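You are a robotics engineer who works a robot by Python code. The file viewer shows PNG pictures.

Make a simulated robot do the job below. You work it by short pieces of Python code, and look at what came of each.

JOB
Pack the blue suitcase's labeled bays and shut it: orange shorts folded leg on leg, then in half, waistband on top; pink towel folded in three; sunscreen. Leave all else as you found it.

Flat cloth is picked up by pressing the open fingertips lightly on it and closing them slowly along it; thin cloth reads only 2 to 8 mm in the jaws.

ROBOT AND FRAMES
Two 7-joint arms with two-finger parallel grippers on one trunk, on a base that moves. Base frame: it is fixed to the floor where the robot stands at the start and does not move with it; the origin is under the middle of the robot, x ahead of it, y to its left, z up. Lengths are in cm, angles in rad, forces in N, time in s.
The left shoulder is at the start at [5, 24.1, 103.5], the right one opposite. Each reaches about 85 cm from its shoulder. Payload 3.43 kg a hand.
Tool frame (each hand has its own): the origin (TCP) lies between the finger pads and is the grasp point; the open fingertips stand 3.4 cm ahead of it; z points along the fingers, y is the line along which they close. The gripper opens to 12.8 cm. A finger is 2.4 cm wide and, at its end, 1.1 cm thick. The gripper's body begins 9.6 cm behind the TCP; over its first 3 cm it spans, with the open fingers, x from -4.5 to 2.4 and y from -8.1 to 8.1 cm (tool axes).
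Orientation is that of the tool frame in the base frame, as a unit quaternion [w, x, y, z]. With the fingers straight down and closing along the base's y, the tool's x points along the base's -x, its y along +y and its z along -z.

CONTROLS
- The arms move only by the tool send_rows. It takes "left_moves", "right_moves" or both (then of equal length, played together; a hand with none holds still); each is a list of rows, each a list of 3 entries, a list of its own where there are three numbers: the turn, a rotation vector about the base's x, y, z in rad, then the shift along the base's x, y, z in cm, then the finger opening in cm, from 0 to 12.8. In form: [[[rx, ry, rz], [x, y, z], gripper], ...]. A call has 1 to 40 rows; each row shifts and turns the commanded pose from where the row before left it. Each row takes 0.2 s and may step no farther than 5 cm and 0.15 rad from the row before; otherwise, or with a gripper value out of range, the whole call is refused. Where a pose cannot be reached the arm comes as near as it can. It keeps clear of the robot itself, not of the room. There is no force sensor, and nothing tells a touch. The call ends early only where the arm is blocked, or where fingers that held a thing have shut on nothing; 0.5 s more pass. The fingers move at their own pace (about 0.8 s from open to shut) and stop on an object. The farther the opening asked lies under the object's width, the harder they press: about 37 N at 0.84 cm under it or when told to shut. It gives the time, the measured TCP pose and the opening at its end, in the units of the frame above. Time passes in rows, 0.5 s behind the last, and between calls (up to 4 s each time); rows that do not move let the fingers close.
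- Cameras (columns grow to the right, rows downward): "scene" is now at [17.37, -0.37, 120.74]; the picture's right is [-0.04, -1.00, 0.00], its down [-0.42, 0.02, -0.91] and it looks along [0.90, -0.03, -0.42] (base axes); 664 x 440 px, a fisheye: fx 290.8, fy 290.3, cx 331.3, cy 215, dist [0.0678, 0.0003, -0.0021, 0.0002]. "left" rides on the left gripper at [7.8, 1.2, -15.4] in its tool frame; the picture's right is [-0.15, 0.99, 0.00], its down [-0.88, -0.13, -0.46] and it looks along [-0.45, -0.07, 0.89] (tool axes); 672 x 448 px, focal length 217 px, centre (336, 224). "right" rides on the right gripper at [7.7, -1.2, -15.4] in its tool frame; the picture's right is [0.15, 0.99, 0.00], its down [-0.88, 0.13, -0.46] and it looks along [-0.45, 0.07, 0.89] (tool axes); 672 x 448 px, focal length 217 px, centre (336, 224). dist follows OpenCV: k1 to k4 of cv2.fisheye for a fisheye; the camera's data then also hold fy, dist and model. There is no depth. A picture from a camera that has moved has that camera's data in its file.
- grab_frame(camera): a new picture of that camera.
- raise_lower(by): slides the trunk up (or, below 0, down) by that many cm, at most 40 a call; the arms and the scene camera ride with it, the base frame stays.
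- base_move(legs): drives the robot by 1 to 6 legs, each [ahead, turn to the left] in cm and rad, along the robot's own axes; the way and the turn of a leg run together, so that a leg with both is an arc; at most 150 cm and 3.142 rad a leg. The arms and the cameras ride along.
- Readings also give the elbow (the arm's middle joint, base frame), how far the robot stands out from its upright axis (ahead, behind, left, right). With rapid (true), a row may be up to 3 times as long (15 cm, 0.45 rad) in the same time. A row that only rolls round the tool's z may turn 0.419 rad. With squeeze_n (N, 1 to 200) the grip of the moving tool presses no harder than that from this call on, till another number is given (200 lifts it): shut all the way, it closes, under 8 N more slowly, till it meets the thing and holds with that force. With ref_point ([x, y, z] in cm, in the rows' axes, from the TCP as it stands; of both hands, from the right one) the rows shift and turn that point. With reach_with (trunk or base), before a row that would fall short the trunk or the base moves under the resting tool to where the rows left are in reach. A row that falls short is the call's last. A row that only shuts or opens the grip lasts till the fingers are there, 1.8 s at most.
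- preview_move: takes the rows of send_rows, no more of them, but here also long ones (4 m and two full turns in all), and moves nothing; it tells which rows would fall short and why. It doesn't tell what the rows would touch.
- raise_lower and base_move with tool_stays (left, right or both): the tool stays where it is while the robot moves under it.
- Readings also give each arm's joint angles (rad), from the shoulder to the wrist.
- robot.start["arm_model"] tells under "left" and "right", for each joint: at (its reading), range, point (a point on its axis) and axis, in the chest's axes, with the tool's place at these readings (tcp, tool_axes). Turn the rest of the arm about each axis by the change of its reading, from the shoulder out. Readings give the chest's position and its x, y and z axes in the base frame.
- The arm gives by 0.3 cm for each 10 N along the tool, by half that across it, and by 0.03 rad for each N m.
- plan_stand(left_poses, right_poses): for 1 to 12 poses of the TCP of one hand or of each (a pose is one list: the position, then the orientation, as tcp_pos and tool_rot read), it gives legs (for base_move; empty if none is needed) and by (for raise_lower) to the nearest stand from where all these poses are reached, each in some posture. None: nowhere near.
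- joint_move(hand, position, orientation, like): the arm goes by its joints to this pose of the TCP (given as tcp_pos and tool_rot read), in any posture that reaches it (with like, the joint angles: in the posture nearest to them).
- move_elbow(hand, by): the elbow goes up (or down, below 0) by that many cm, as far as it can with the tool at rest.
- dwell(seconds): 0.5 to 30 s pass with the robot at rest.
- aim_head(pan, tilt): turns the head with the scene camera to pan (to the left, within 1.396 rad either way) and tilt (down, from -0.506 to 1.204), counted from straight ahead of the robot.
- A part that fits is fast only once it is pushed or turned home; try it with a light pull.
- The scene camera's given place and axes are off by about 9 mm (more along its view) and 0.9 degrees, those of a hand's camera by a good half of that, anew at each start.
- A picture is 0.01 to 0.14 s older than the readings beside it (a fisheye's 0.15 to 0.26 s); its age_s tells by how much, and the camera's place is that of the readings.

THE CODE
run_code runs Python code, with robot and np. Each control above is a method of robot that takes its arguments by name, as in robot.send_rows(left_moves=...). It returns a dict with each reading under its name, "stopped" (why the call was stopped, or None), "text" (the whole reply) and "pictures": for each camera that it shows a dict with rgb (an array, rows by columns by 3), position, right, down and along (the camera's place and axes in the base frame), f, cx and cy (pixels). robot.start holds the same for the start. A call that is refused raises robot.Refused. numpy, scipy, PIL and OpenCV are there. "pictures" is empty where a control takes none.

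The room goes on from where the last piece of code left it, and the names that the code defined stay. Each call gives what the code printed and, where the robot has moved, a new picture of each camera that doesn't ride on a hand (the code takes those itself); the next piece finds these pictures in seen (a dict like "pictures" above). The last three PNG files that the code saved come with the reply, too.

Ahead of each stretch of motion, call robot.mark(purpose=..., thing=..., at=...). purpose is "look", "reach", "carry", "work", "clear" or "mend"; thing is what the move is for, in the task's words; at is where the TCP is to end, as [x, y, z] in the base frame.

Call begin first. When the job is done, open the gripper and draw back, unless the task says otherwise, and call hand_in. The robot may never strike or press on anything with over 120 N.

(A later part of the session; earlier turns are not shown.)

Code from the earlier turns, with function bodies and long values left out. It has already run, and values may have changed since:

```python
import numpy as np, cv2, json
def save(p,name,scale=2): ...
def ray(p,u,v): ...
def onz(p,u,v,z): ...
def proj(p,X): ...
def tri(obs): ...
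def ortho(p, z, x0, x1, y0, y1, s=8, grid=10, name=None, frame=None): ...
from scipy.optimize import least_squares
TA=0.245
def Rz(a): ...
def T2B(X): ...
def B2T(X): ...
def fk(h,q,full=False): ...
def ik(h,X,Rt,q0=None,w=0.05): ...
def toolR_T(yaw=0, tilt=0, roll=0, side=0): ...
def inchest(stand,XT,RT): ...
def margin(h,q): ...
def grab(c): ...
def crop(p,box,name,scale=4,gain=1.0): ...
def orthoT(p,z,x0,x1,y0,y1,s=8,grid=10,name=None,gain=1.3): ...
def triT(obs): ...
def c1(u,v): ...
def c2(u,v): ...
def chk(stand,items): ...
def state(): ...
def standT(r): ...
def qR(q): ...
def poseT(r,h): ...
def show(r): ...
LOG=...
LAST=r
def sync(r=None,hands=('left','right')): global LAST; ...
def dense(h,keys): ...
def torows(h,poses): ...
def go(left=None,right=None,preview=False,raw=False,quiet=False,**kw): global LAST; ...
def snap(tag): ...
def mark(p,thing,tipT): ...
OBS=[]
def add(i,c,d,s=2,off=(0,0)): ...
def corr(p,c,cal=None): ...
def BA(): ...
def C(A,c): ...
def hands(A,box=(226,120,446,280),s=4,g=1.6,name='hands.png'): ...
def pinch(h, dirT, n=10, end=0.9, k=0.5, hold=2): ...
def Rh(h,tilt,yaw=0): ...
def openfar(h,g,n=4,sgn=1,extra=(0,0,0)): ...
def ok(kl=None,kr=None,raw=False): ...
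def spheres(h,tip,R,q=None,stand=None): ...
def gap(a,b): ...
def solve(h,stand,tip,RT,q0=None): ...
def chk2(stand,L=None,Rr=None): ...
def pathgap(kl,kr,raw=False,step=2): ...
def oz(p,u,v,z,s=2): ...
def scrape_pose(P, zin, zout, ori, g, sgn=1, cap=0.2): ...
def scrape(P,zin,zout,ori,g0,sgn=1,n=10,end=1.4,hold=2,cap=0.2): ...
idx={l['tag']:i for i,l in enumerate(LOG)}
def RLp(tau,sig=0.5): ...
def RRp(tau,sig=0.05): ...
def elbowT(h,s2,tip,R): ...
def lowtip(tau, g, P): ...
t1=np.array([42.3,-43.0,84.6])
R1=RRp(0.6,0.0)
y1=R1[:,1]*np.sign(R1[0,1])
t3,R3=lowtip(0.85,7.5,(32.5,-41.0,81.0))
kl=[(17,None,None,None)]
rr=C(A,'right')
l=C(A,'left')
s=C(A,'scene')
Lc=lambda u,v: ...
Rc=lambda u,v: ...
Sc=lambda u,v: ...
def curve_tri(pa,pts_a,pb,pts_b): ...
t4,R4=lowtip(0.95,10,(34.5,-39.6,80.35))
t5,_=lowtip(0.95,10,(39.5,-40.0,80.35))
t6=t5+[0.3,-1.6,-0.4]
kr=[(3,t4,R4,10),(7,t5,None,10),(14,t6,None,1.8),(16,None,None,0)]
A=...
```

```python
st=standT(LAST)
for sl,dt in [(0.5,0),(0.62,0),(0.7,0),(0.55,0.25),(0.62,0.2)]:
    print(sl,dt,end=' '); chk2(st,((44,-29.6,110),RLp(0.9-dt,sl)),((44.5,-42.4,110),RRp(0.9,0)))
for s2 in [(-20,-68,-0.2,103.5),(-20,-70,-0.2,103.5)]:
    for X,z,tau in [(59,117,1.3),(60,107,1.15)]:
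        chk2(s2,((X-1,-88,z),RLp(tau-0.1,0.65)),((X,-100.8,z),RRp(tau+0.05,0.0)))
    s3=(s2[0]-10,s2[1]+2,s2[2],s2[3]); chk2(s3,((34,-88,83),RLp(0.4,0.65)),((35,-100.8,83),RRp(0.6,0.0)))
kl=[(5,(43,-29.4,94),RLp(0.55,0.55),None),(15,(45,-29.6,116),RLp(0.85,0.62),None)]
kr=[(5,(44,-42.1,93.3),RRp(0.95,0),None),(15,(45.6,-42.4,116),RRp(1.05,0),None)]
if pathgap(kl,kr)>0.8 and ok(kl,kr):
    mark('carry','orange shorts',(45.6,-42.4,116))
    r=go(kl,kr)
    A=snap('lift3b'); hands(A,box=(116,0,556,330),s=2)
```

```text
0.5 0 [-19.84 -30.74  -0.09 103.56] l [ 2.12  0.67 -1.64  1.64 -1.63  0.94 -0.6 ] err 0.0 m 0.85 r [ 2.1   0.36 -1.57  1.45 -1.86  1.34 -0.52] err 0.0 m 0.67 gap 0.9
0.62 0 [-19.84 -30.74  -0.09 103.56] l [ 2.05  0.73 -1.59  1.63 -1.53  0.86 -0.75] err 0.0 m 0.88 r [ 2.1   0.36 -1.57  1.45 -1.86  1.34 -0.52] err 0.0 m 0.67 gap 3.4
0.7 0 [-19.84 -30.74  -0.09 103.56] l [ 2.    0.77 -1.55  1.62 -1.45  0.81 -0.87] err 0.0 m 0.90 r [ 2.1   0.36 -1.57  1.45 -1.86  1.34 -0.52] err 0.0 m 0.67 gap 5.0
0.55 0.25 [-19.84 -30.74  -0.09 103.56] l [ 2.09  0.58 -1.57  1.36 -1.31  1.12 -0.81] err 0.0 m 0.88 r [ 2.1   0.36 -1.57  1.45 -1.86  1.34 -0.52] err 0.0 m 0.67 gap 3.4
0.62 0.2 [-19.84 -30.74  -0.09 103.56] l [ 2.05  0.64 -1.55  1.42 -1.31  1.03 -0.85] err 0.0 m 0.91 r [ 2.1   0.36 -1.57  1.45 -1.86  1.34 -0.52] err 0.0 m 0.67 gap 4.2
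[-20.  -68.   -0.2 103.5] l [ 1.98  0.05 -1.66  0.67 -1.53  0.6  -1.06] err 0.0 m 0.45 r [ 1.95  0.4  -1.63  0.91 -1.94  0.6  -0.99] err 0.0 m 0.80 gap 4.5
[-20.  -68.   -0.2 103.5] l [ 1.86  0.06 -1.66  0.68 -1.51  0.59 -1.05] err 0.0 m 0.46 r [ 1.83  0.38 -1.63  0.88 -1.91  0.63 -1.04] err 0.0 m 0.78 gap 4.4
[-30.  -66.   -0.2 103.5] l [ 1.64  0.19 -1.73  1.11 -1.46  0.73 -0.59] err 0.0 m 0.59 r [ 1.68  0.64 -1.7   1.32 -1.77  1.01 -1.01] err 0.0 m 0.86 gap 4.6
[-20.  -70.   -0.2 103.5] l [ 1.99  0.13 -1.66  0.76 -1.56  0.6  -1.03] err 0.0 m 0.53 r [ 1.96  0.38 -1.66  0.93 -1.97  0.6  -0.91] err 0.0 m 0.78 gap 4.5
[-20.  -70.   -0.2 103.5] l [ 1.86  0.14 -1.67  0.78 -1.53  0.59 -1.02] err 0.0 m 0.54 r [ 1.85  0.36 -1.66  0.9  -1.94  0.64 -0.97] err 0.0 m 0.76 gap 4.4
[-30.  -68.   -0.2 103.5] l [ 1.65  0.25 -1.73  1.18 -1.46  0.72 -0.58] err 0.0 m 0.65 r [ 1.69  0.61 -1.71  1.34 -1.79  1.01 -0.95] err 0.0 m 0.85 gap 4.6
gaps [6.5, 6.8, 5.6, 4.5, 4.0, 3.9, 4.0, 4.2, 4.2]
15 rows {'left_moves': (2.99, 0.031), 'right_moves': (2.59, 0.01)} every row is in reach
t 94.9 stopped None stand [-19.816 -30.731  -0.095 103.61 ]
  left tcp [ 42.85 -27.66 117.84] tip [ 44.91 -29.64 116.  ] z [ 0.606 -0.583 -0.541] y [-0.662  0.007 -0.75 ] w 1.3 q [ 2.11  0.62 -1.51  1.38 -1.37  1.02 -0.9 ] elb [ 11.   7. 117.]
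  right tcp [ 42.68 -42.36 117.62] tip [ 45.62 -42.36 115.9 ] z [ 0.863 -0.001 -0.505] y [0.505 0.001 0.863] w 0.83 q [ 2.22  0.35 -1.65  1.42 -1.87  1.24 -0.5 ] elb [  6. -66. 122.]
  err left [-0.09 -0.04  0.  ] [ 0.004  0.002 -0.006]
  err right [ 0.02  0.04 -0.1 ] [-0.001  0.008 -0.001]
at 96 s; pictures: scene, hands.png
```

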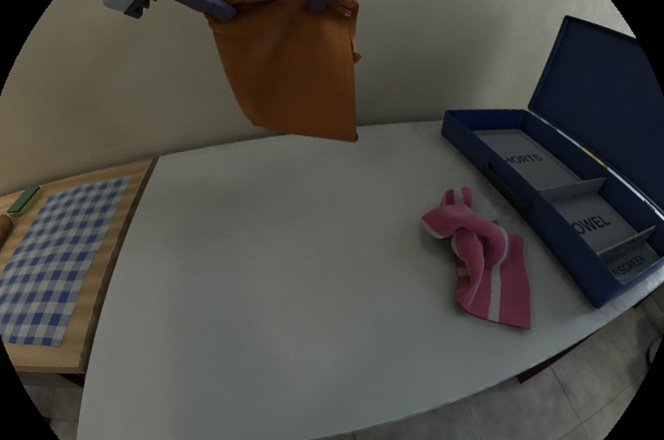

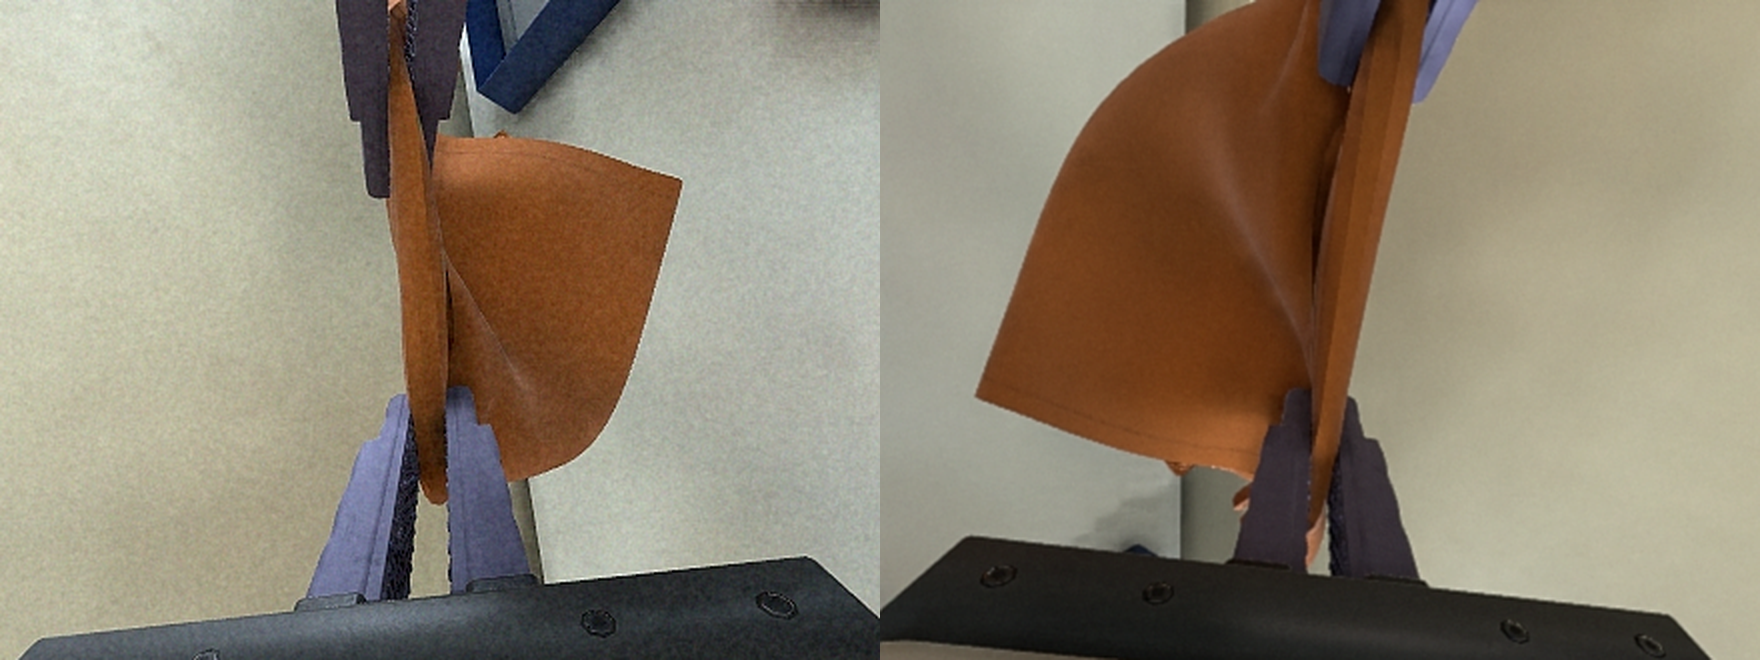

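```python
rr=C(A,'right'); l=C(A,'left'); s=C(A,'scene')
print('low corner',triT([(l,116+682/2,181/2),(rr,116+(975-880)/2,397/2),(s,356.5,141.5)]))
def onX(p,u,v,X):
    o,d=ray(p,u,v); o=B2T(o); d=Rz(-TA)@d; return (o+d*(X-o[0])/d[0]).round(1)
print([onX(s,u,v,48) for u,v in [(207,14),(251,124),(357,5),(359,58)]])
def simlegs(st,legs):
    x,y,h=st[:3]; out=[]
    for d,t in legs:
        for i in range(10):
            x+=d/10*np.cos(h+t/20); y+=d/10*np.sin(h+t/20); h+=t/10; out.append((x,y,h))
    return np.array(out)
st=standT(LAST)
def ride(st,pt,path):
    p=Rz(-st[2])@(np.array(pt)-[st[0],st[1],0]); return np.array([Rz(h)@p+[x,y,0] for x,y,h in path])
from scipy.optimize import minimize
tgt=np.array([-20,-69,-0.2])
def mk(v): return [[0,v[0]],[v[1],0],[0,v[2]],[v[3],v[4]]]
for legs in ([[0,0.85],[-27,0],[0,-1.55],[27,0],[0,0.6]],[[-20,0.9],[-15,0],[0,-1.6],[30,0.6]]):
    P_=simlegs(st,legs); print(P_[9::10].round(2)); print(ride(st,(48,-48,0),P_)[4::5,:2].round(0).tolist()); print(ride(st,(6,-66,0),P_)[4::5,:2].round(0).tolist())
```

```text
low corner (array([ 40.9, -47.7,  92.9]), [0.34, 0.35, 0.1])
[array([ 48. , -25.5, 115.8]), array([ 48. , -29.6,  95.5]), array([ 48. , -49.4, 115.3]), array([ 48. , -49.9, 106. ])]
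[[-19.82 -30.73   0.76]
 [-39.48 -49.24   0.76]
 [-39.48 -49.24  -0.79]
 [-20.57 -68.51  -0.79]
 [-20.57 -68.51  -0.19]]
[[49.0, -19.0], [38.0, 9.0], [28.0, -0.0], [18.0, -10.0], [29.0, -61.0], [1.0, -106.0], [11.0, -116.0], [20.0, -125.0], [35.0, -111.0], [45.0, -92.0]]
[[18.0, -52.0], [24.0, -35.0], [14.0, -44.0], [4.0, -53.0], [-11.0, -82.0], [-42.0, -93.0], [-33.0, -102.0], [-24.0, -112.0], [-11.0, -111.0], [2.0, -106.0]]
[[-37.95 -37.45   0.81]
 [-48.34 -48.27   0.81]
 [-48.34 -48.27  -0.79]
 [-22.33 -62.31  -0.19]]
[[39.0, -18.0], [18.0, 5.0], [13.0, -0.0], [7.0, -6.0], [21.0, -59.0], [-8.0, -105.0], [19.0, -100.0], [43.0, -86.0]]
[[9.0, -53.0], [6.0, -39.0], [1.0, -45.0], [-5.0, -50.0], [-19.0, -81.0], [-51.0, -92.0], [-26.0, -100.0], [-0.0, -100.0]]
at 96 s; pictures: none, as the robot has not moved
```

```python
def mk(v): return [[-14,0.75],[v[0],0],[0,v[1]],[v[2],0.45]]
sol=least_squares(lambda v:simlegs(st,mk(v))[-1]-np.array([-21,-69.5,-0.2]),[-25,-1.3,35]); legs=np.round(mk(sol.x),3).tolist(); print(legs)
P_=simlegs(st,legs); print(P_[9::10].round(2)); print(ride(st,(48,-50,0),P_)[30:,:2].round(0).tolist()); print(ride(st,(6,-66,0),P_)[30:,:2].round(0).tolist())
mark('carry','orange shorts',(45,-88,116))
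r=robot.base_move(legs=legs[:3]); sync(r); show(r)
A=snap('carry1')
```

```text
[[-14.0, 0.75], [-30.549, 0.0], [0.0, -1.305], [40.054, 0.45]]
[[-32.96 -34.51   0.66]
 [-57.19 -53.12   0.66]
 [-57.19 -53.12  -0.65]
 [-21.   -69.5   -0.2 ]]
[[-4.0, -105.0], [1.0, -105.0], [7.0, -105.0], [12.0, -104.0], [18.0, -104.0], [23.0, -102.0], [29.0, -101.0], [34.0, -100.0], [39.0, -98.0], [44.0, -96.0]]
[[-49.0, -99.0], [-43.0, -101.0], [-38.0, -102.0], [-33.0, -104.0], [-27.0, -105.0], [-21.0, -106.0], [-16.0, -107.0], [-10.0, -107.0], [-5.0, -107.0], [1.0, -107.0]]
t 104.2 stopped None stand [-57.841 -52.91   -0.666 103.62 ]
  left tcp [ -3.42 -84.17 117.81] tip [ -2.74 -86.97 115.99] z [ 0.198 -0.821 -0.535] y [-0.555  0.356 -0.752] w 1.22 q [ 2.11  0.62 -1.51  1.39 -1.38  1.02 -0.89] elb [-11. -38. 117.]
  right tcp [-11.49 -96.49 117.66] tip [ -9.01 -98.09 115.96] z [ 0.727 -0.471 -0.499] y [ 0.421 -0.267  0.867] w 0.83 q [ 2.22  0.35 -1.65  1.42 -1.88  1.24 -0.5 ] elb [-55. -97. 122.]
at 106 s; pictures: scene
```

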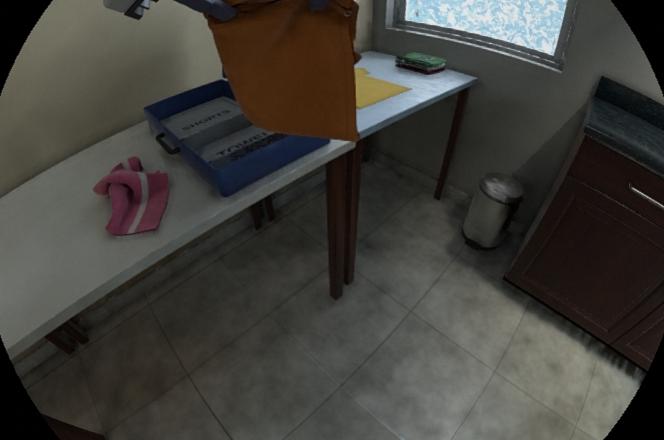

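```python
st=standT(LAST)
def arc_to(st,tx,ty):
    d=np.array([tx,ty])-st[:2]; b=np.arctan2(d[1],d[0])-st[2]; c=np.linalg.norm(d)
    return [float(c*b/np.sin(b)) if abs(b)>1e-4 else float(c),float(2*b)]
leg=arc_to(st,-20.3,-69.8); print(leg,st[2]+leg[1])
r=robot.base_move(legs=[leg]); sync(r); show(r)
A=snap('carry2'); crop(A['left'],(0,0,672,330),'b.png',2,1.6); crop(A['right'],(0,0,672,330),'c.png',2,1.6); crop(A['scene'],(150,0,664,330),'a.png',3,1.7)
```

```text
[41.57340512856169, 0.4860465838697433] -0.1797464766067821
t 110.6 stopped None stand [-20.712 -69.564  -0.177 103.62 ]
  left tcp [ 41.97 -71.66 117.77] tip [ 43.88 -73.8  115.94] z [ 0.561 -0.629 -0.539] y [-0.657  0.058 -0.752] w 1.22 q [ 2.11  0.62 -1.51  1.39 -1.38  1.02 -0.89] elb [ 14. -35. 117.]
  right tcp [ 40.7  -86.27 117.61] tip [ 43.64 -86.53 115.92] z [ 0.864 -0.077 -0.498] y [ 0.497 -0.04   0.867] w 0.83 q [ 2.22  0.35 -1.65  1.42 -1.88  1.24 -0.5 ] elb [   2. -107.  122.]
at 112 s; pictures: scene, b.png, c.png, a.png
```

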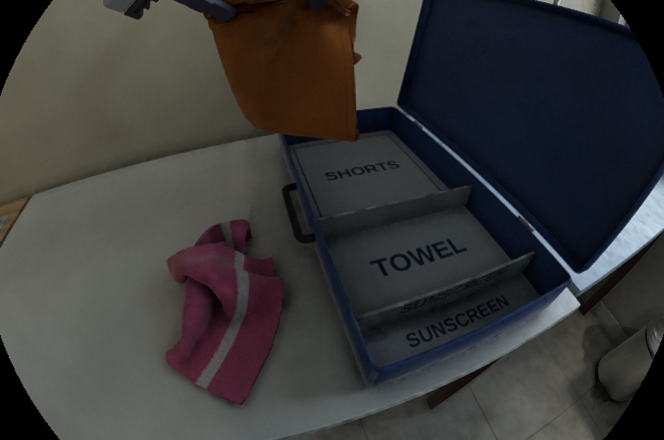

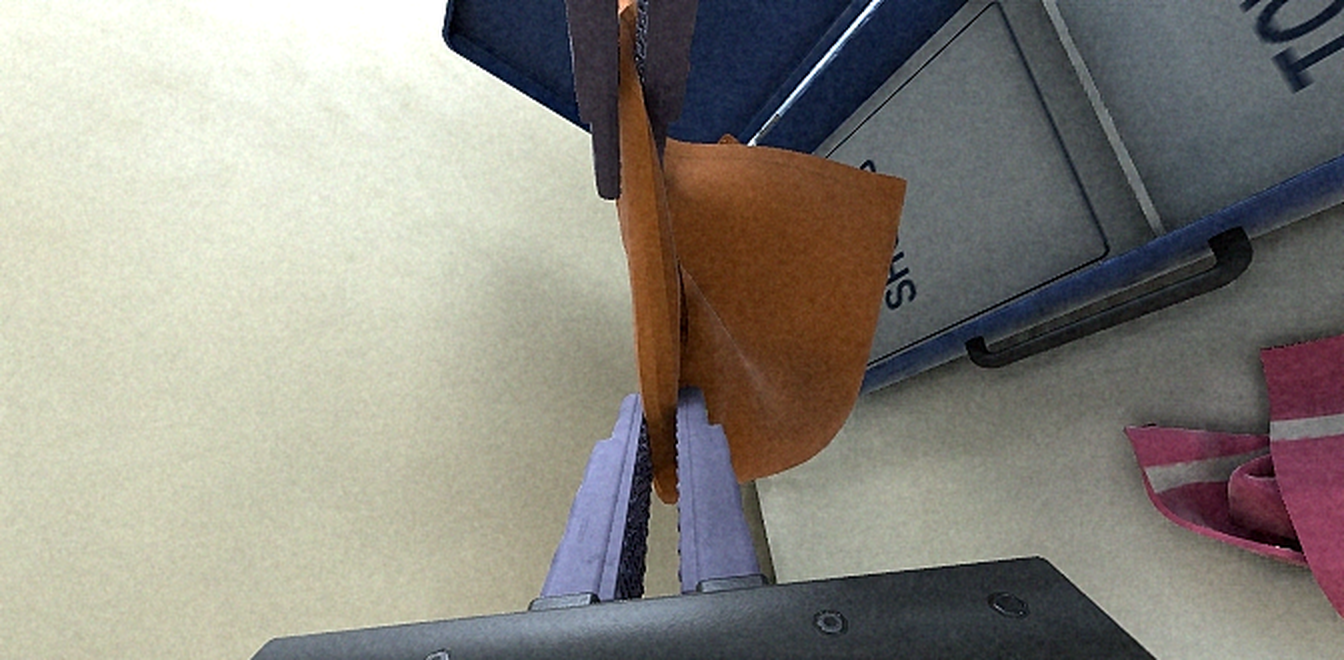

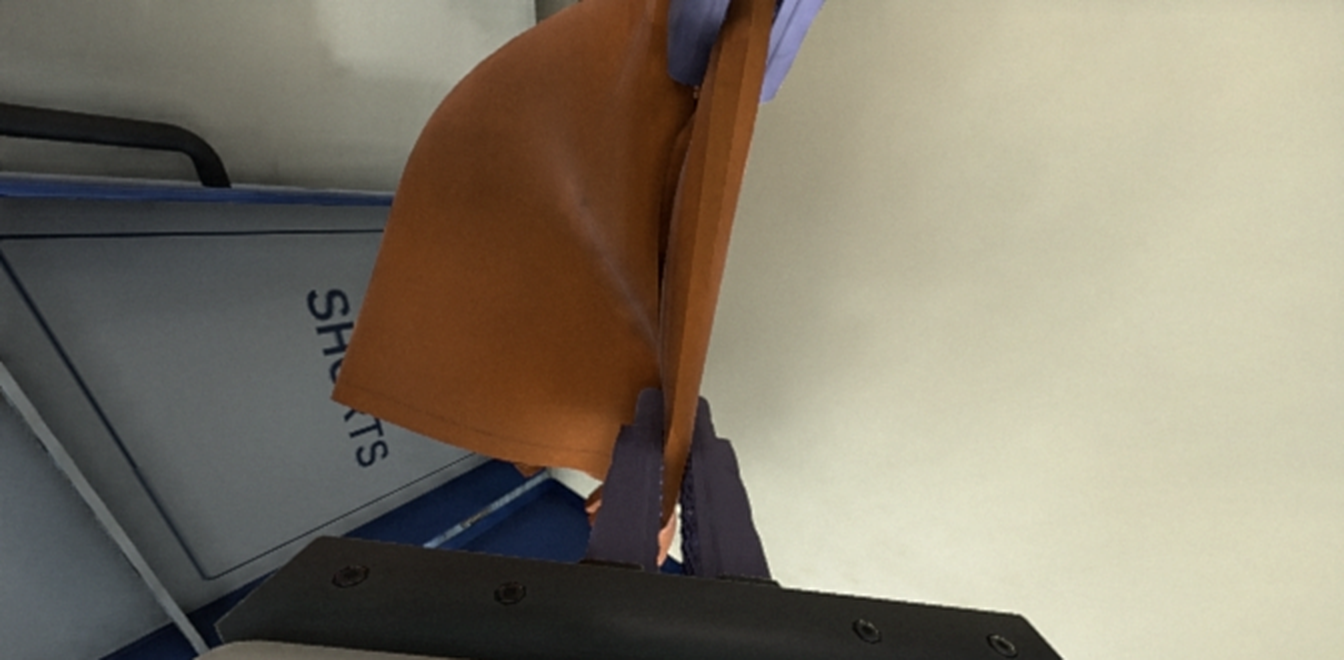

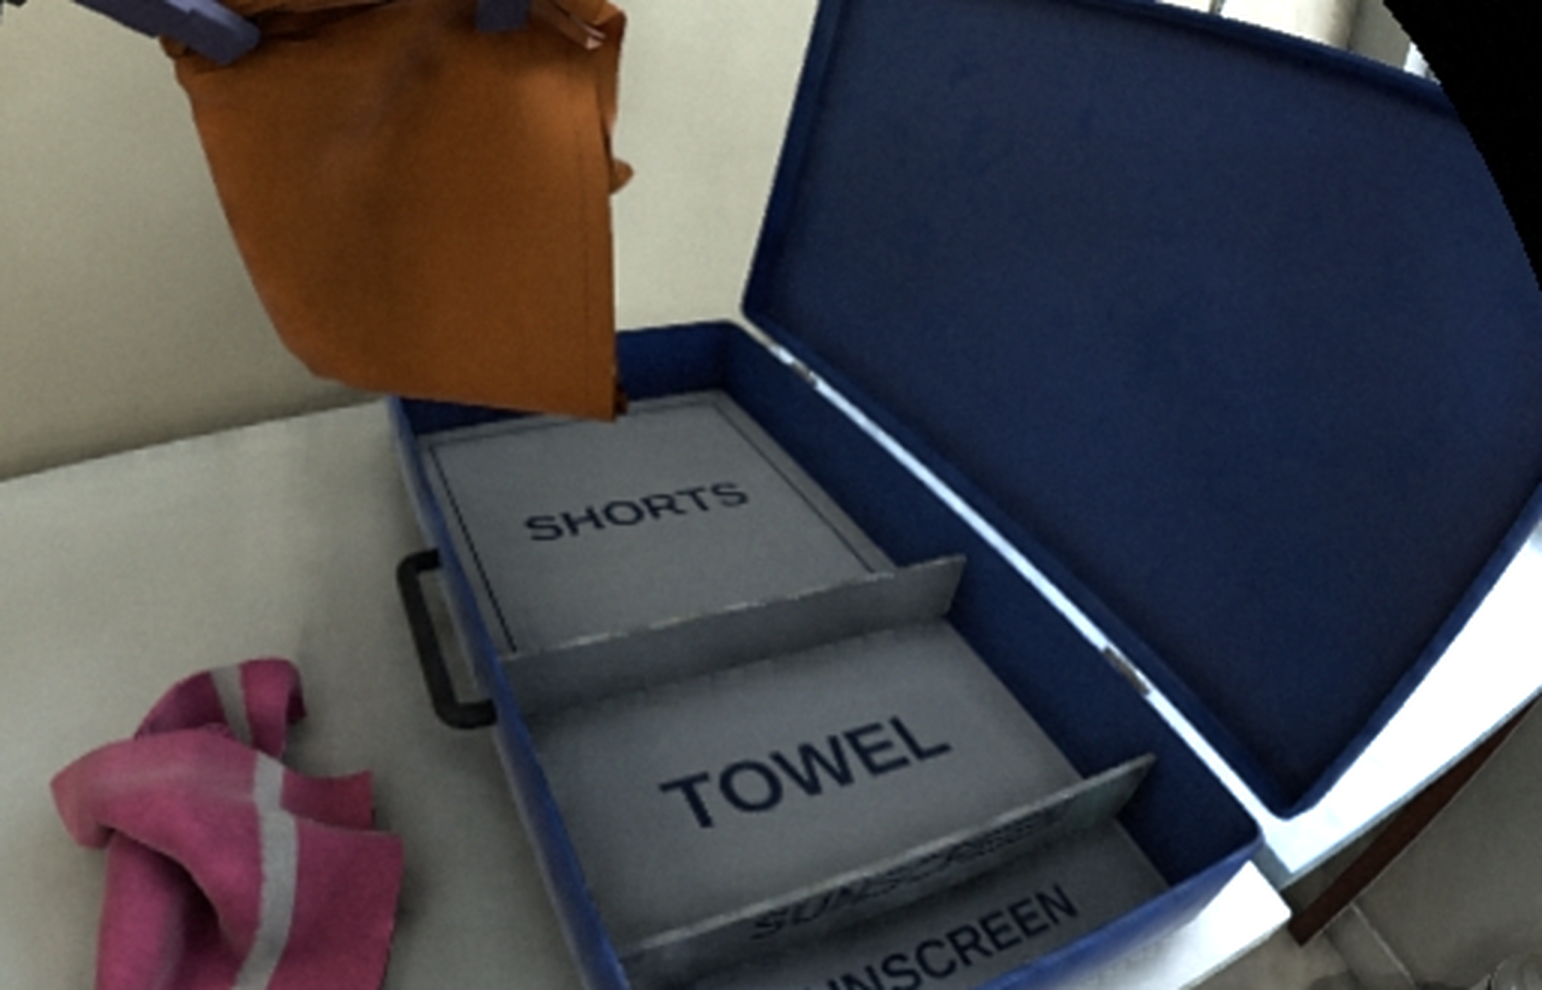

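```python
i=len(LOG)-1
add(i,'scene',dict(FRT=(731,324),FRB=(720,389),D1R=(964,557),D1RB=(948,617),D2R=(1153,756),NRT=(1258,828),tc2=(1290,908),D1L=(497,658),D2L=(618,956),rFL=(430,447),rFR=(712,400),Sc=(540,530)),s=3,off=(150,0))
add(i,'scene',dict(tw=(241.5,404)),s=1)
add(i,'left',dict(rNR=(997,2),D1L=(1160,233),Sc=(901,296),rNL=(1108,253)))
add(i,'right',dict(rNR=(208,577),Sc=(327,303),FRT=(551,477)))
add(idx['rel2'],'scene',dict(D1L=(478,662),D2L=(745,870)),s=4,off=(340,0))
OBS=[o for o in OBS if o[2] not in ('rFL','rFR','rNL')]
PT=BA()
s=C(A,'scene'); l=C(A,'left')
print(B2T(onz(s,150+430/3,447/3,80.7)),B2T(onz(s,150+712/3,400/3,80.7)),B2T(onz(l,554,126.5,80.7)))
```

```text
scene [ 0.477 -0.764  0.508  0.    -0.009  0.011]
left [ 0.464 -0.031  0.264 -0.003 -0.006  0.001]
right [-0.132  0.126 -0.404  0.005  0.006 -0.002]
D1L [ 28.47 -81.46  86.31] [0.15 0.17 0.31]
D1R [  28.89 -112.54   85.51] [0.49 0.42 0.38]
D1RB [  28.39 -112.46   80.81] [0.47 0.41 0.4 ]
D2L [  9.64 -80.94  87.66] [0.14 0.12 0.23]
D2R [  10.72 -112.48   85.63] [0.3  0.4  0.34]
FLT [ 64.83 -81.69  86.91] [1.48 0.52 0.6 ]
FRB [  62.71 -111.63   81.01] [0.8  0.38 0.41]
FRT [  64.64 -113.45   86.97] [0.7  0.47 0.42]
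HF [  38.27 -120.42  122.52] [1.13 1.07 0.27]
HFI [ 39.03 -48.89  80.6 ] [0.2  0.09 0.2 ]
HFO [ 65.94 -48.79  81.63] [0.9  0.18 0.52]
HN [  27.71 -119.41  122.55] [0.88 1.02 0.22]
HNI [ 32.09 -48.91  80.66] [0.14 0.08 0.19]
HNO [  4.07 -48.87  81.06] [0.07 0.08 0.17]
NLT [  3.14 -81.15  87.79] [0.28 0.42 0.34]
NRT [   3.69 -112.75   87.56] [0.34 0.56 0.39]
Sc [ 45.64 -88.76  81.08] [0.26 0.14 0.37]
Tj [35.81 -7.23 80.61] [0.27 0.12 0.32]
WF [55.26 -1.16 81.29] [0.67 0.38 0.47]
WN [16.33 -1.11 81.37] [0.07 0.07 0.18]
cc1 [15.99 36.93 80.45] [0.09 0.21 0.24]
cc2 [15.7   7.43 80.38] [0.07 0.08 0.19]
cr [ 35.76 -30.13  80.46] [0.12 0.07 0.17]
rNR [  31.07 -108.43   81.99] [0.44 1.29 1.66]
tc [ 0.37  0.25 80.06] [0.06 0.06 0.17]
tc2 [   0.55 -119.72   80.06] [0.29 0.54 0.41]
tfl [71.94  0.38 80.27] [0.19 0.12 0.22]
tw [  5.16 -65.25  80.89] [0.08 0.08 0.16]
wc [12.33  2.81 77.5 ] [0.11 0.1  0.61]
rms 0.6565022381651193 [((4, 'scene', 'HNI'), array([-1.8, -0.4])), ((17, 'scene', 'NRT'), array([-0.7, -1.7])), ((28, 'scene', 'D1L'), array([ 1.8, -1.5])), ((28, 'right', 'FRT'), array([-0.1, -3.8])), ((17, 'scene', 'D1L'), array([-6. ,  0.3]))]
[ 60.95  -83.443  80.7  ] [  61.574 -110.25    80.7  ] [ 31.171 -83.624  80.7  ]
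at 112 s; pictures: none, as the robot has not moved
```

```python
st=standT(LAST)
def lidgap(S):
    # lid as a slab: X 3..64, inner face from (Y=-112.5,z=88) to (Y=-117.5,z=120), rim included
    a=np.array([-112.3,88.]); b=np.array([-117.3,120.5]); out=[]
    for p,r_ in S:
        t=np.clip((p[1:]-a)@(b-a)/((b-a)@(b-a)),0,1); d2=np.linalg.norm(p[1:]-(a+t*(b-a))); dx=max(3-p[0],0,p[0]-64.5)
        out.append(np.hypot(d2,dx)-r_)
    return round(float(min(out)),1)
for X,z,tl_,tr_ in [(62,112,1.3,1.3),(64,112,1.4,1.35),(63,104,1.25,1.2),(56,96,0.95,1.0)]:
    a=((X-0.6,-88,z),RLp(tl_,0.6)); b=((X,-100.8,z),RRp(tr_,0.05)); chk2(st,a,b)
    q,_,_=solve('right',st,*b); print('    lid',lidgap(spheres('right',*b,q,st)),elbowT('right',st,*b))
kl=[(10,(62.4,-88,112),RLp(1.35,0.6),None)]; kr=[(10,(63,-100.8,112),RRp(1.32,0.05),None)]
if pathgap(kl,kr)>0.8 and ok(kl,kr):
    mark('carry','orange shorts',(35,-100.8,83))
    r=go(kl,kr)
    A=snap('over3'); crop(A['left'],(0,0,672,330),'b.png',2,1.6); crop(A['right'],(0,0,672,330),'c.png',2,1.6); crop(A['scene'],(200,0,560,260),'a.png',4,1.7)
```

```text
[-20.71 -69.56  -0.18 103.62] l [ 1.86  0.01 -1.68  0.6  -1.69  0.43 -1.04] err 0.0 m 0.41 r [ 1.89  0.28 -1.7   0.73 -1.95  0.57 -0.95] err 0.0 m 0.68 gap 2.1
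    lid 4.3 (array([   7., -106.,  113.]), array([ 36., -99., 119.]))
[-20.71 -69.56  -0.18 103.62] l [ 1.81 -0.05 -1.67  0.46 -1.65  0.31 -1.2 ] err 0.0 m 0.35 r [ 1.84  0.19 -1.69  0.57 -1.92  0.48 -1.03] err 0.0 m 0.53 gap 2.2
    lid 6.5 (array([   9., -103.,  112.]), array([ 38., -99., 118.]))
[-20.71 -69.56  -0.18 103.62] l [ 1.75  0.02 -1.72  0.62 -1.76  0.35 -0.97] err 0.0 m 0.42 r [ 1.79  0.24 -1.7   0.66 -1.91  0.57 -1.02] err 0.0 m 0.62 gap 2.2
    lid 4.8 (array([   9., -105.,  110.]), array([ 38., -99., 114.]))
[-20.71 -69.56  -0.18 103.62] l [ 1.74  0.17 -1.71  0.99 -1.85  0.57 -0.64] err 0.0 m 0.57 r [ 1.81  0.45 -1.79  1.1  -1.98  0.75 -0.8 ] err 0.0 m 0.78 gap 2.1
    lid -1.1 (array([   5., -111.,  110.]), array([ 33., -99., 111.]))
gaps [3.7, 3.2, 2.8, 2.5, 2.2, 2.1]
10 rows {'left_moves': (2.37, 0.051), 'right_moves': (2.44, 0.027)} every row is in reach
t 115.8 stopped None stand [-20.685 -69.581  -0.177 103.62 ]
  left tcp [ 59.59 -86.07 112.73] tip [ 62.33 -88.   112.11] z [ 0.805 -0.565 -0.182] y [-0.222 -0.002 -0.975] w 1.19 q [ 1.82 -0.01 -1.6   0.55 -1.76  0.4  -1.09] elb [ 18. -54. 111.]
  right tcp [  59.72 -100.57  112.8 ] tip [  63.01 -100.73  111.96] z [ 0.968 -0.046 -0.247] y [0.248 0.001 0.969] w 0.83 q [ 1.86  0.24 -1.65  0.65 -1.96  0.55 -1.01] elb [   8. -105.  112.]
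  err left [-0.07  0.    0.11] [-0.002  0.003 -0.   ]
  err right [ 0.01  0.07 -0.04] [ 0.    -0.     0.004]
at 117 s; pictures: scene, b.png, c.png, a.png
```

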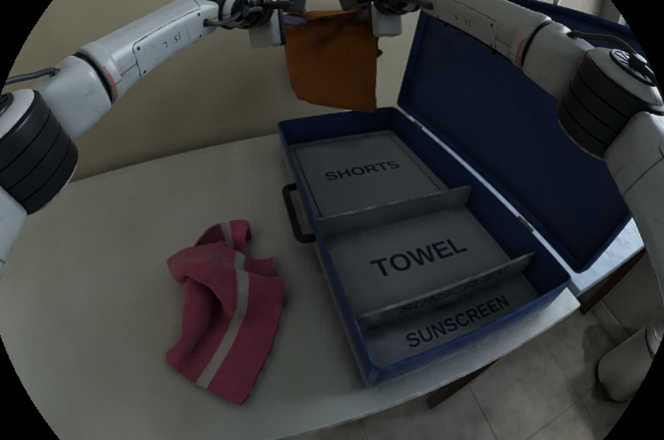

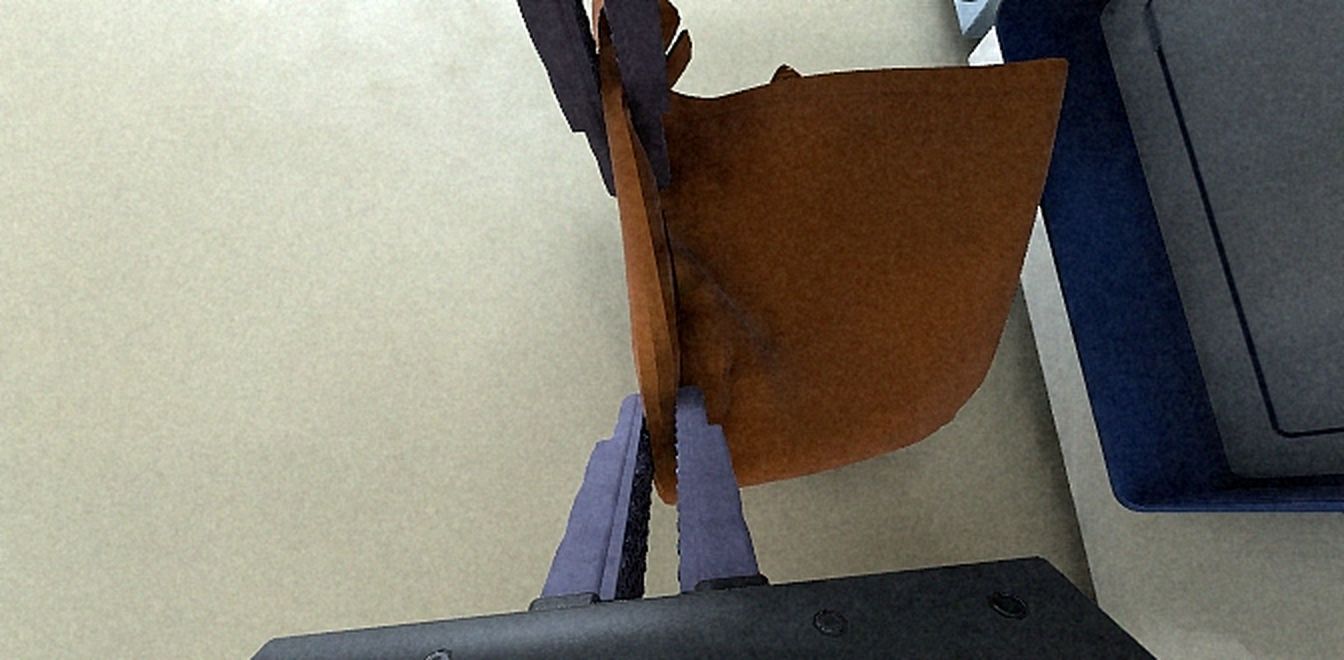

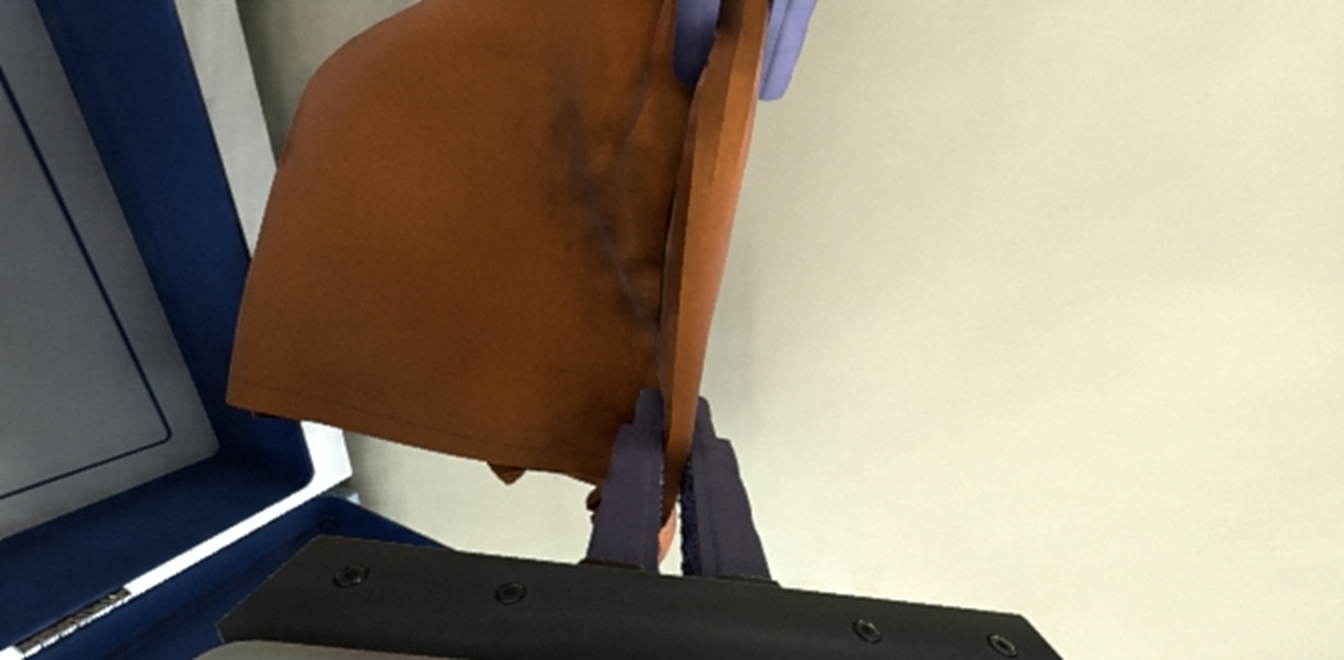

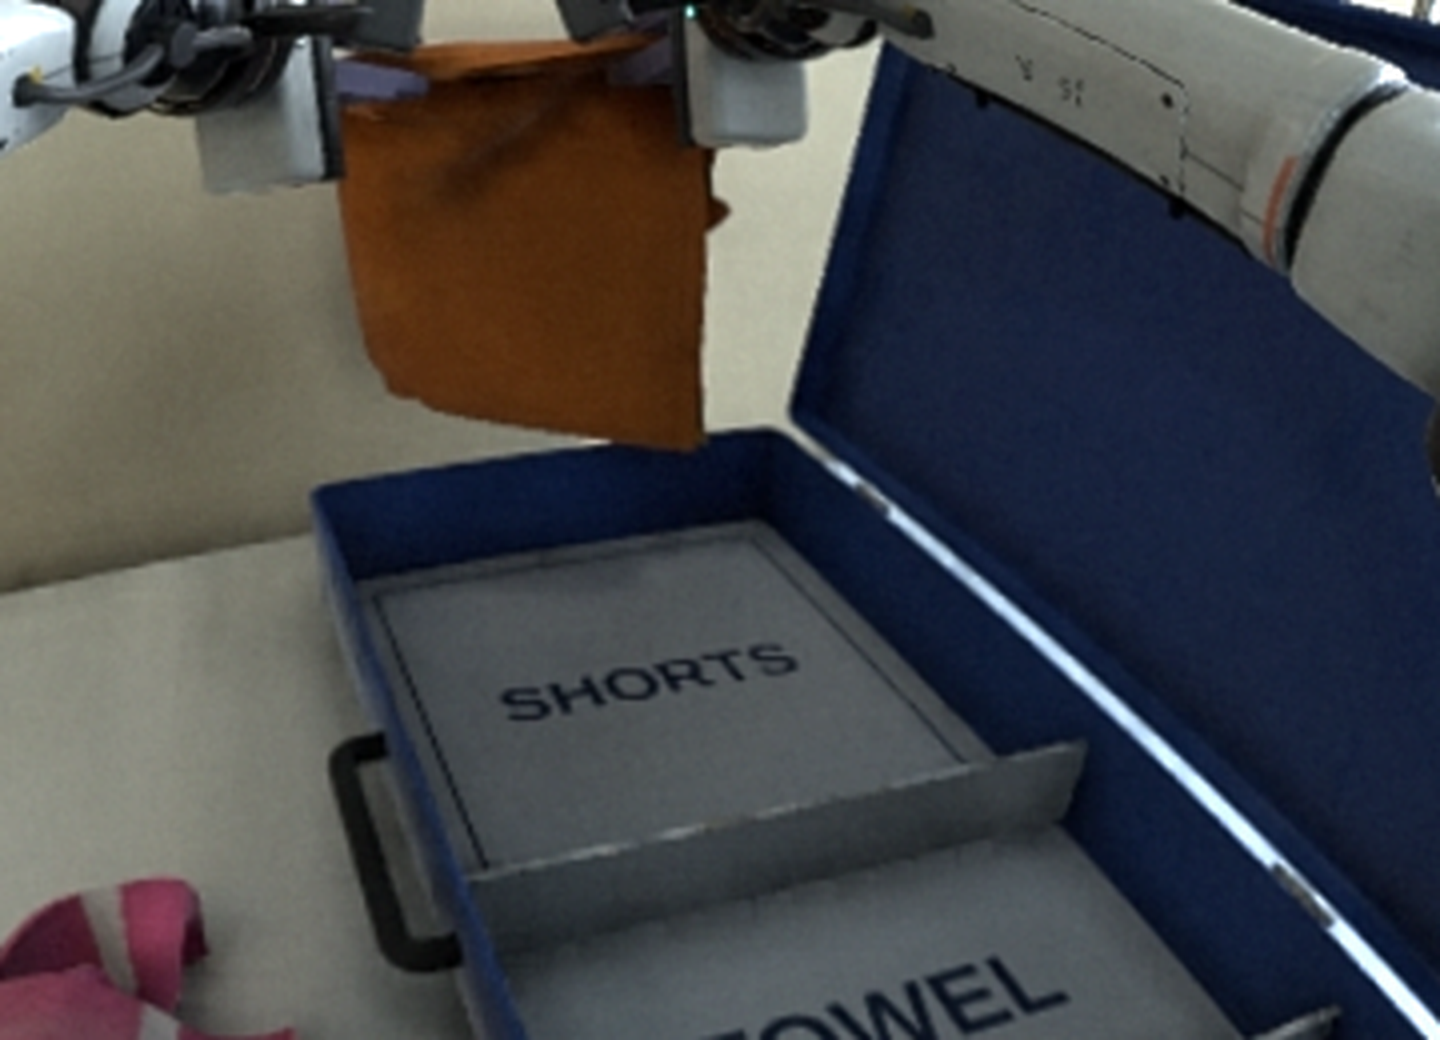

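```python
rr=C(A,'right'); l=C(A,'left'); s=C(A,'scene')
Lc=lambda u,v:(l,u/2,v/2); Rc=lambda u,v:(rr,u/2,v/2); Sc=lambda u,v:(s,200+u/4,v/4)
print('low corner',triT([Lc(1068,59),Rc(226,403),Sc(697,450)]))
print('notch',triT([Lc(985,385),Rc(310,80),Sc(420,400)]))
print('waist tip',triT([Lc(783,65),Rc(511,485),Sc(728,210)]))
print('floor FR',triT([Rc(218,452),Sc(764,519)]),B2T(onz(rr,109,226,80.7)))
print('rect FR',triT([Rc(170,440),Sc(753,533)]),'rect FL',triT([Lc(1281,434),Sc(373,596)]),'floor FL',B2T(onz(l,616,236,80.7)))
print('top FL',triT([Lc(1122,506),Sc(313,491)]),'top FR',triT([Rc(313,481),Sc(780,429)]))
```

```text
low corner (array([  59.8, -104.8,   88.3]), [0.14, 0.13, 0.04])
notch (array([ 66.5, -88.9,  91. ]), [0.16, 0.66, 0.53])
waist tip (array([  63. , -107.5,  103. ]), [0.17, 0.16, 0.06])
floor FR (array([  62.1, -111.5,   81.4]), [0.13, 0.13]) [  62.468 -111.708   80.7  ]
rect FR (array([  60. , -109.5,   81.6]), [0.17, 0.17]) rect FL (array([ 60.3, -83.4,  81. ]), [0.09, 0.09]) floor FL [ 62.632 -81.738  80.7  ]
top FL (array([ 63.2, -80.7,  87.6]), [0.01, 0.01]) top FR (array([  63.1, -112.5,   87.7]), [0.15, 0.15])
at 117 s; pictures: none, as the robot has not moved
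```

```python
def yawed(R,a): return Rz(a)@R
kl=[(6,(58.0,-89.3,109.5),yawed(RLp(1.15,0.62),0.1),None)]; kr=[(6,(62.6,-101.3,109.5),yawed(RRp(1.28,0.05),0.1),None)]
if pathgap(kl,kr)>0.8 and ok(kl,kr):
    r=go(kl,kr)
    A=snap('over3b'); crop(A['left'],(0,0,672,330),'b.png',2,1.6); crop(A['right'],(0,0,672,330),'c.png',2,1.6); crop(A['scene'],(200,0,560,260),'a.png',4,1.7)
```

```text
gaps [2.2, 2.5, 3.1, 3.4]
6 rows {'left_moves': (0.85, 0.036), 'right_moves': (0.42, 0.018)} every row is in reach
t 119.3 stopped None stand [-20.687 -69.59   -0.177 103.62 ]
  left tcp [ 55.29 -87.58 110.7 ] tip [ 58.   -89.3  109.58] z [ 0.796 -0.507 -0.33 ] y [-0.405 -0.041 -0.914] w 1.19 q [ 1.89  0.03 -1.68  0.78 -1.9   0.61 -0.66] elb [ 17. -53. 113.]
  right tcp [  59.27 -101.43  110.49] tip [  62.52 -101.26  109.51] z [ 0.956  0.05  -0.289] y [0.288 0.029 0.957] w 0.83 q [ 1.81  0.3  -1.57  0.67 -1.77  0.53 -1.29] elb [   8. -107.  111.]
  err left [-0.   -0.    0.08] [-0.002 -0.002 -0.003]
  err right [-0.08  0.04  0.01] [0.001 0.003 0.004]
at 120 s; pictures: scene, b.png, c.png, a.png
```

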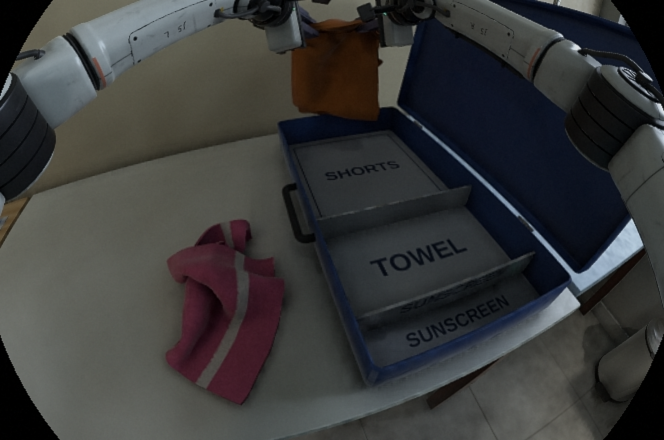

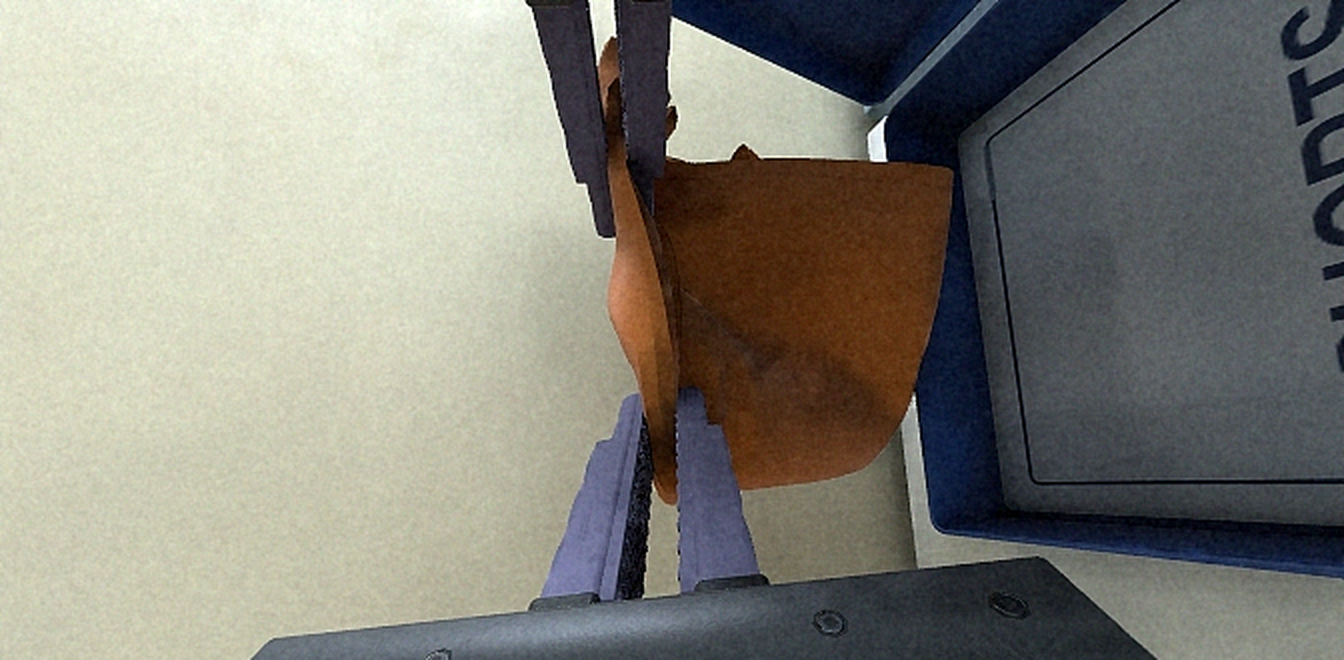

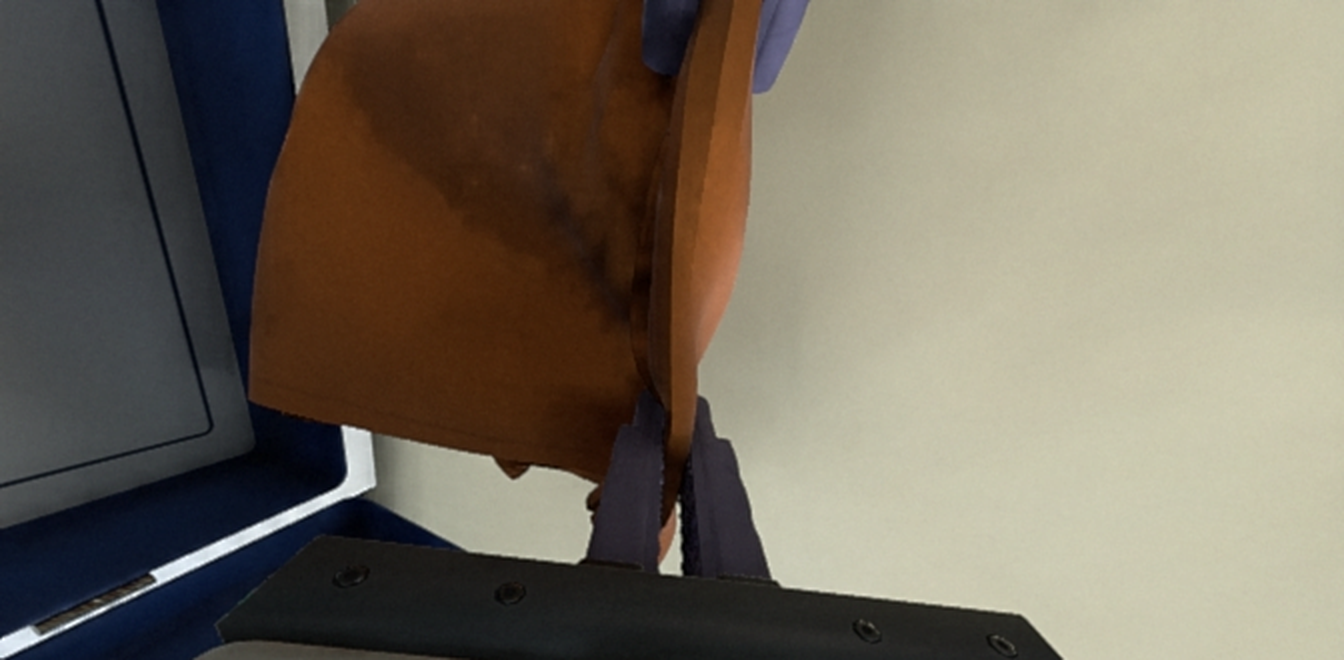

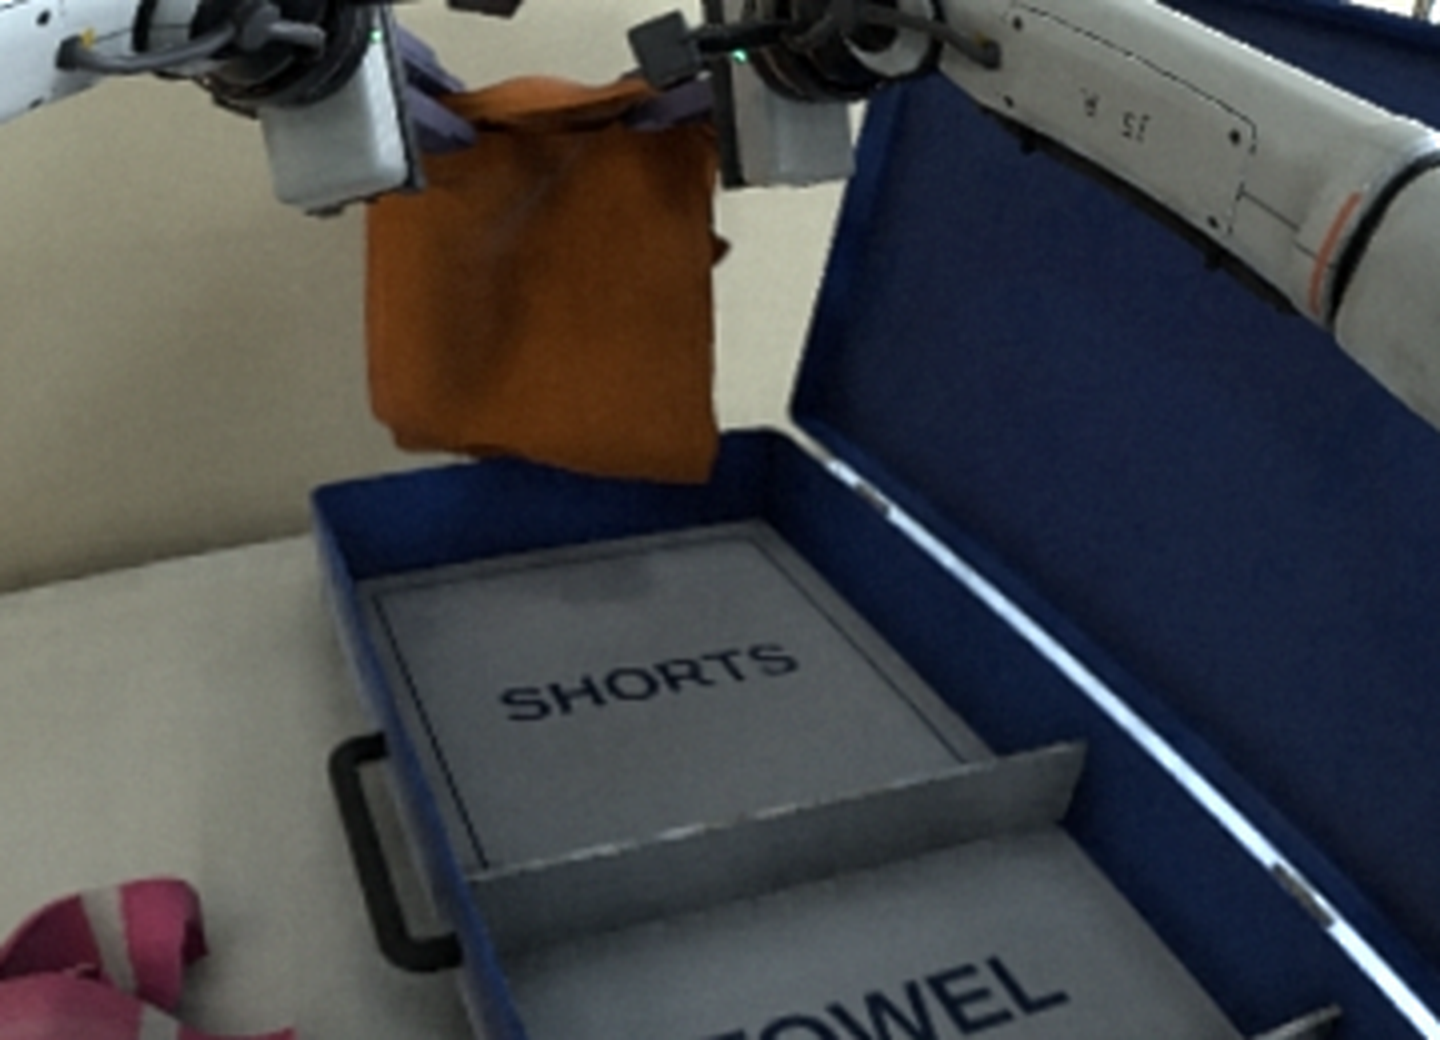

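```python
rr=C(A,'right'); l=C(A,'left'); s=C(A,'scene')
print('low corner',triT([Lc(952,169),Rc(249,401),Sc(709,484)]))
curve_tri(Sc,[(400,448),(480,455),(560,472)],Rc,[(355,0),(315,55),(285,130),(262,205),(250,300)])
curve_tri(Sc,[(400,448),(480,455),(560,472)],Lc,[(860,470),(895,437),(915,390),(930,320),(945,240)])
```

```text
low corner (array([  59.8, -106.1,   85.8]), [0.1, 0.05, 0.13])
   (array([ 65.5, -86.8,  88.6]), [0.0, 0.0])
   (array([ 62.6, -91.3,  88.6]), [0.01, 0.01])
   (array([ 61.2, -96.1,  87.4]), [0.02, 0.02])
   (array([ 66.7, -87. ,  88.1]), [0.01, 0.01])
   (array([ 62.4, -91.3,  88.7]), [0.01, 0.01])
   (array([ 62. , -96.3,  87. ]), [0.03, 0.03])
at 120 s; pictures: none, as the robot has not moved
```

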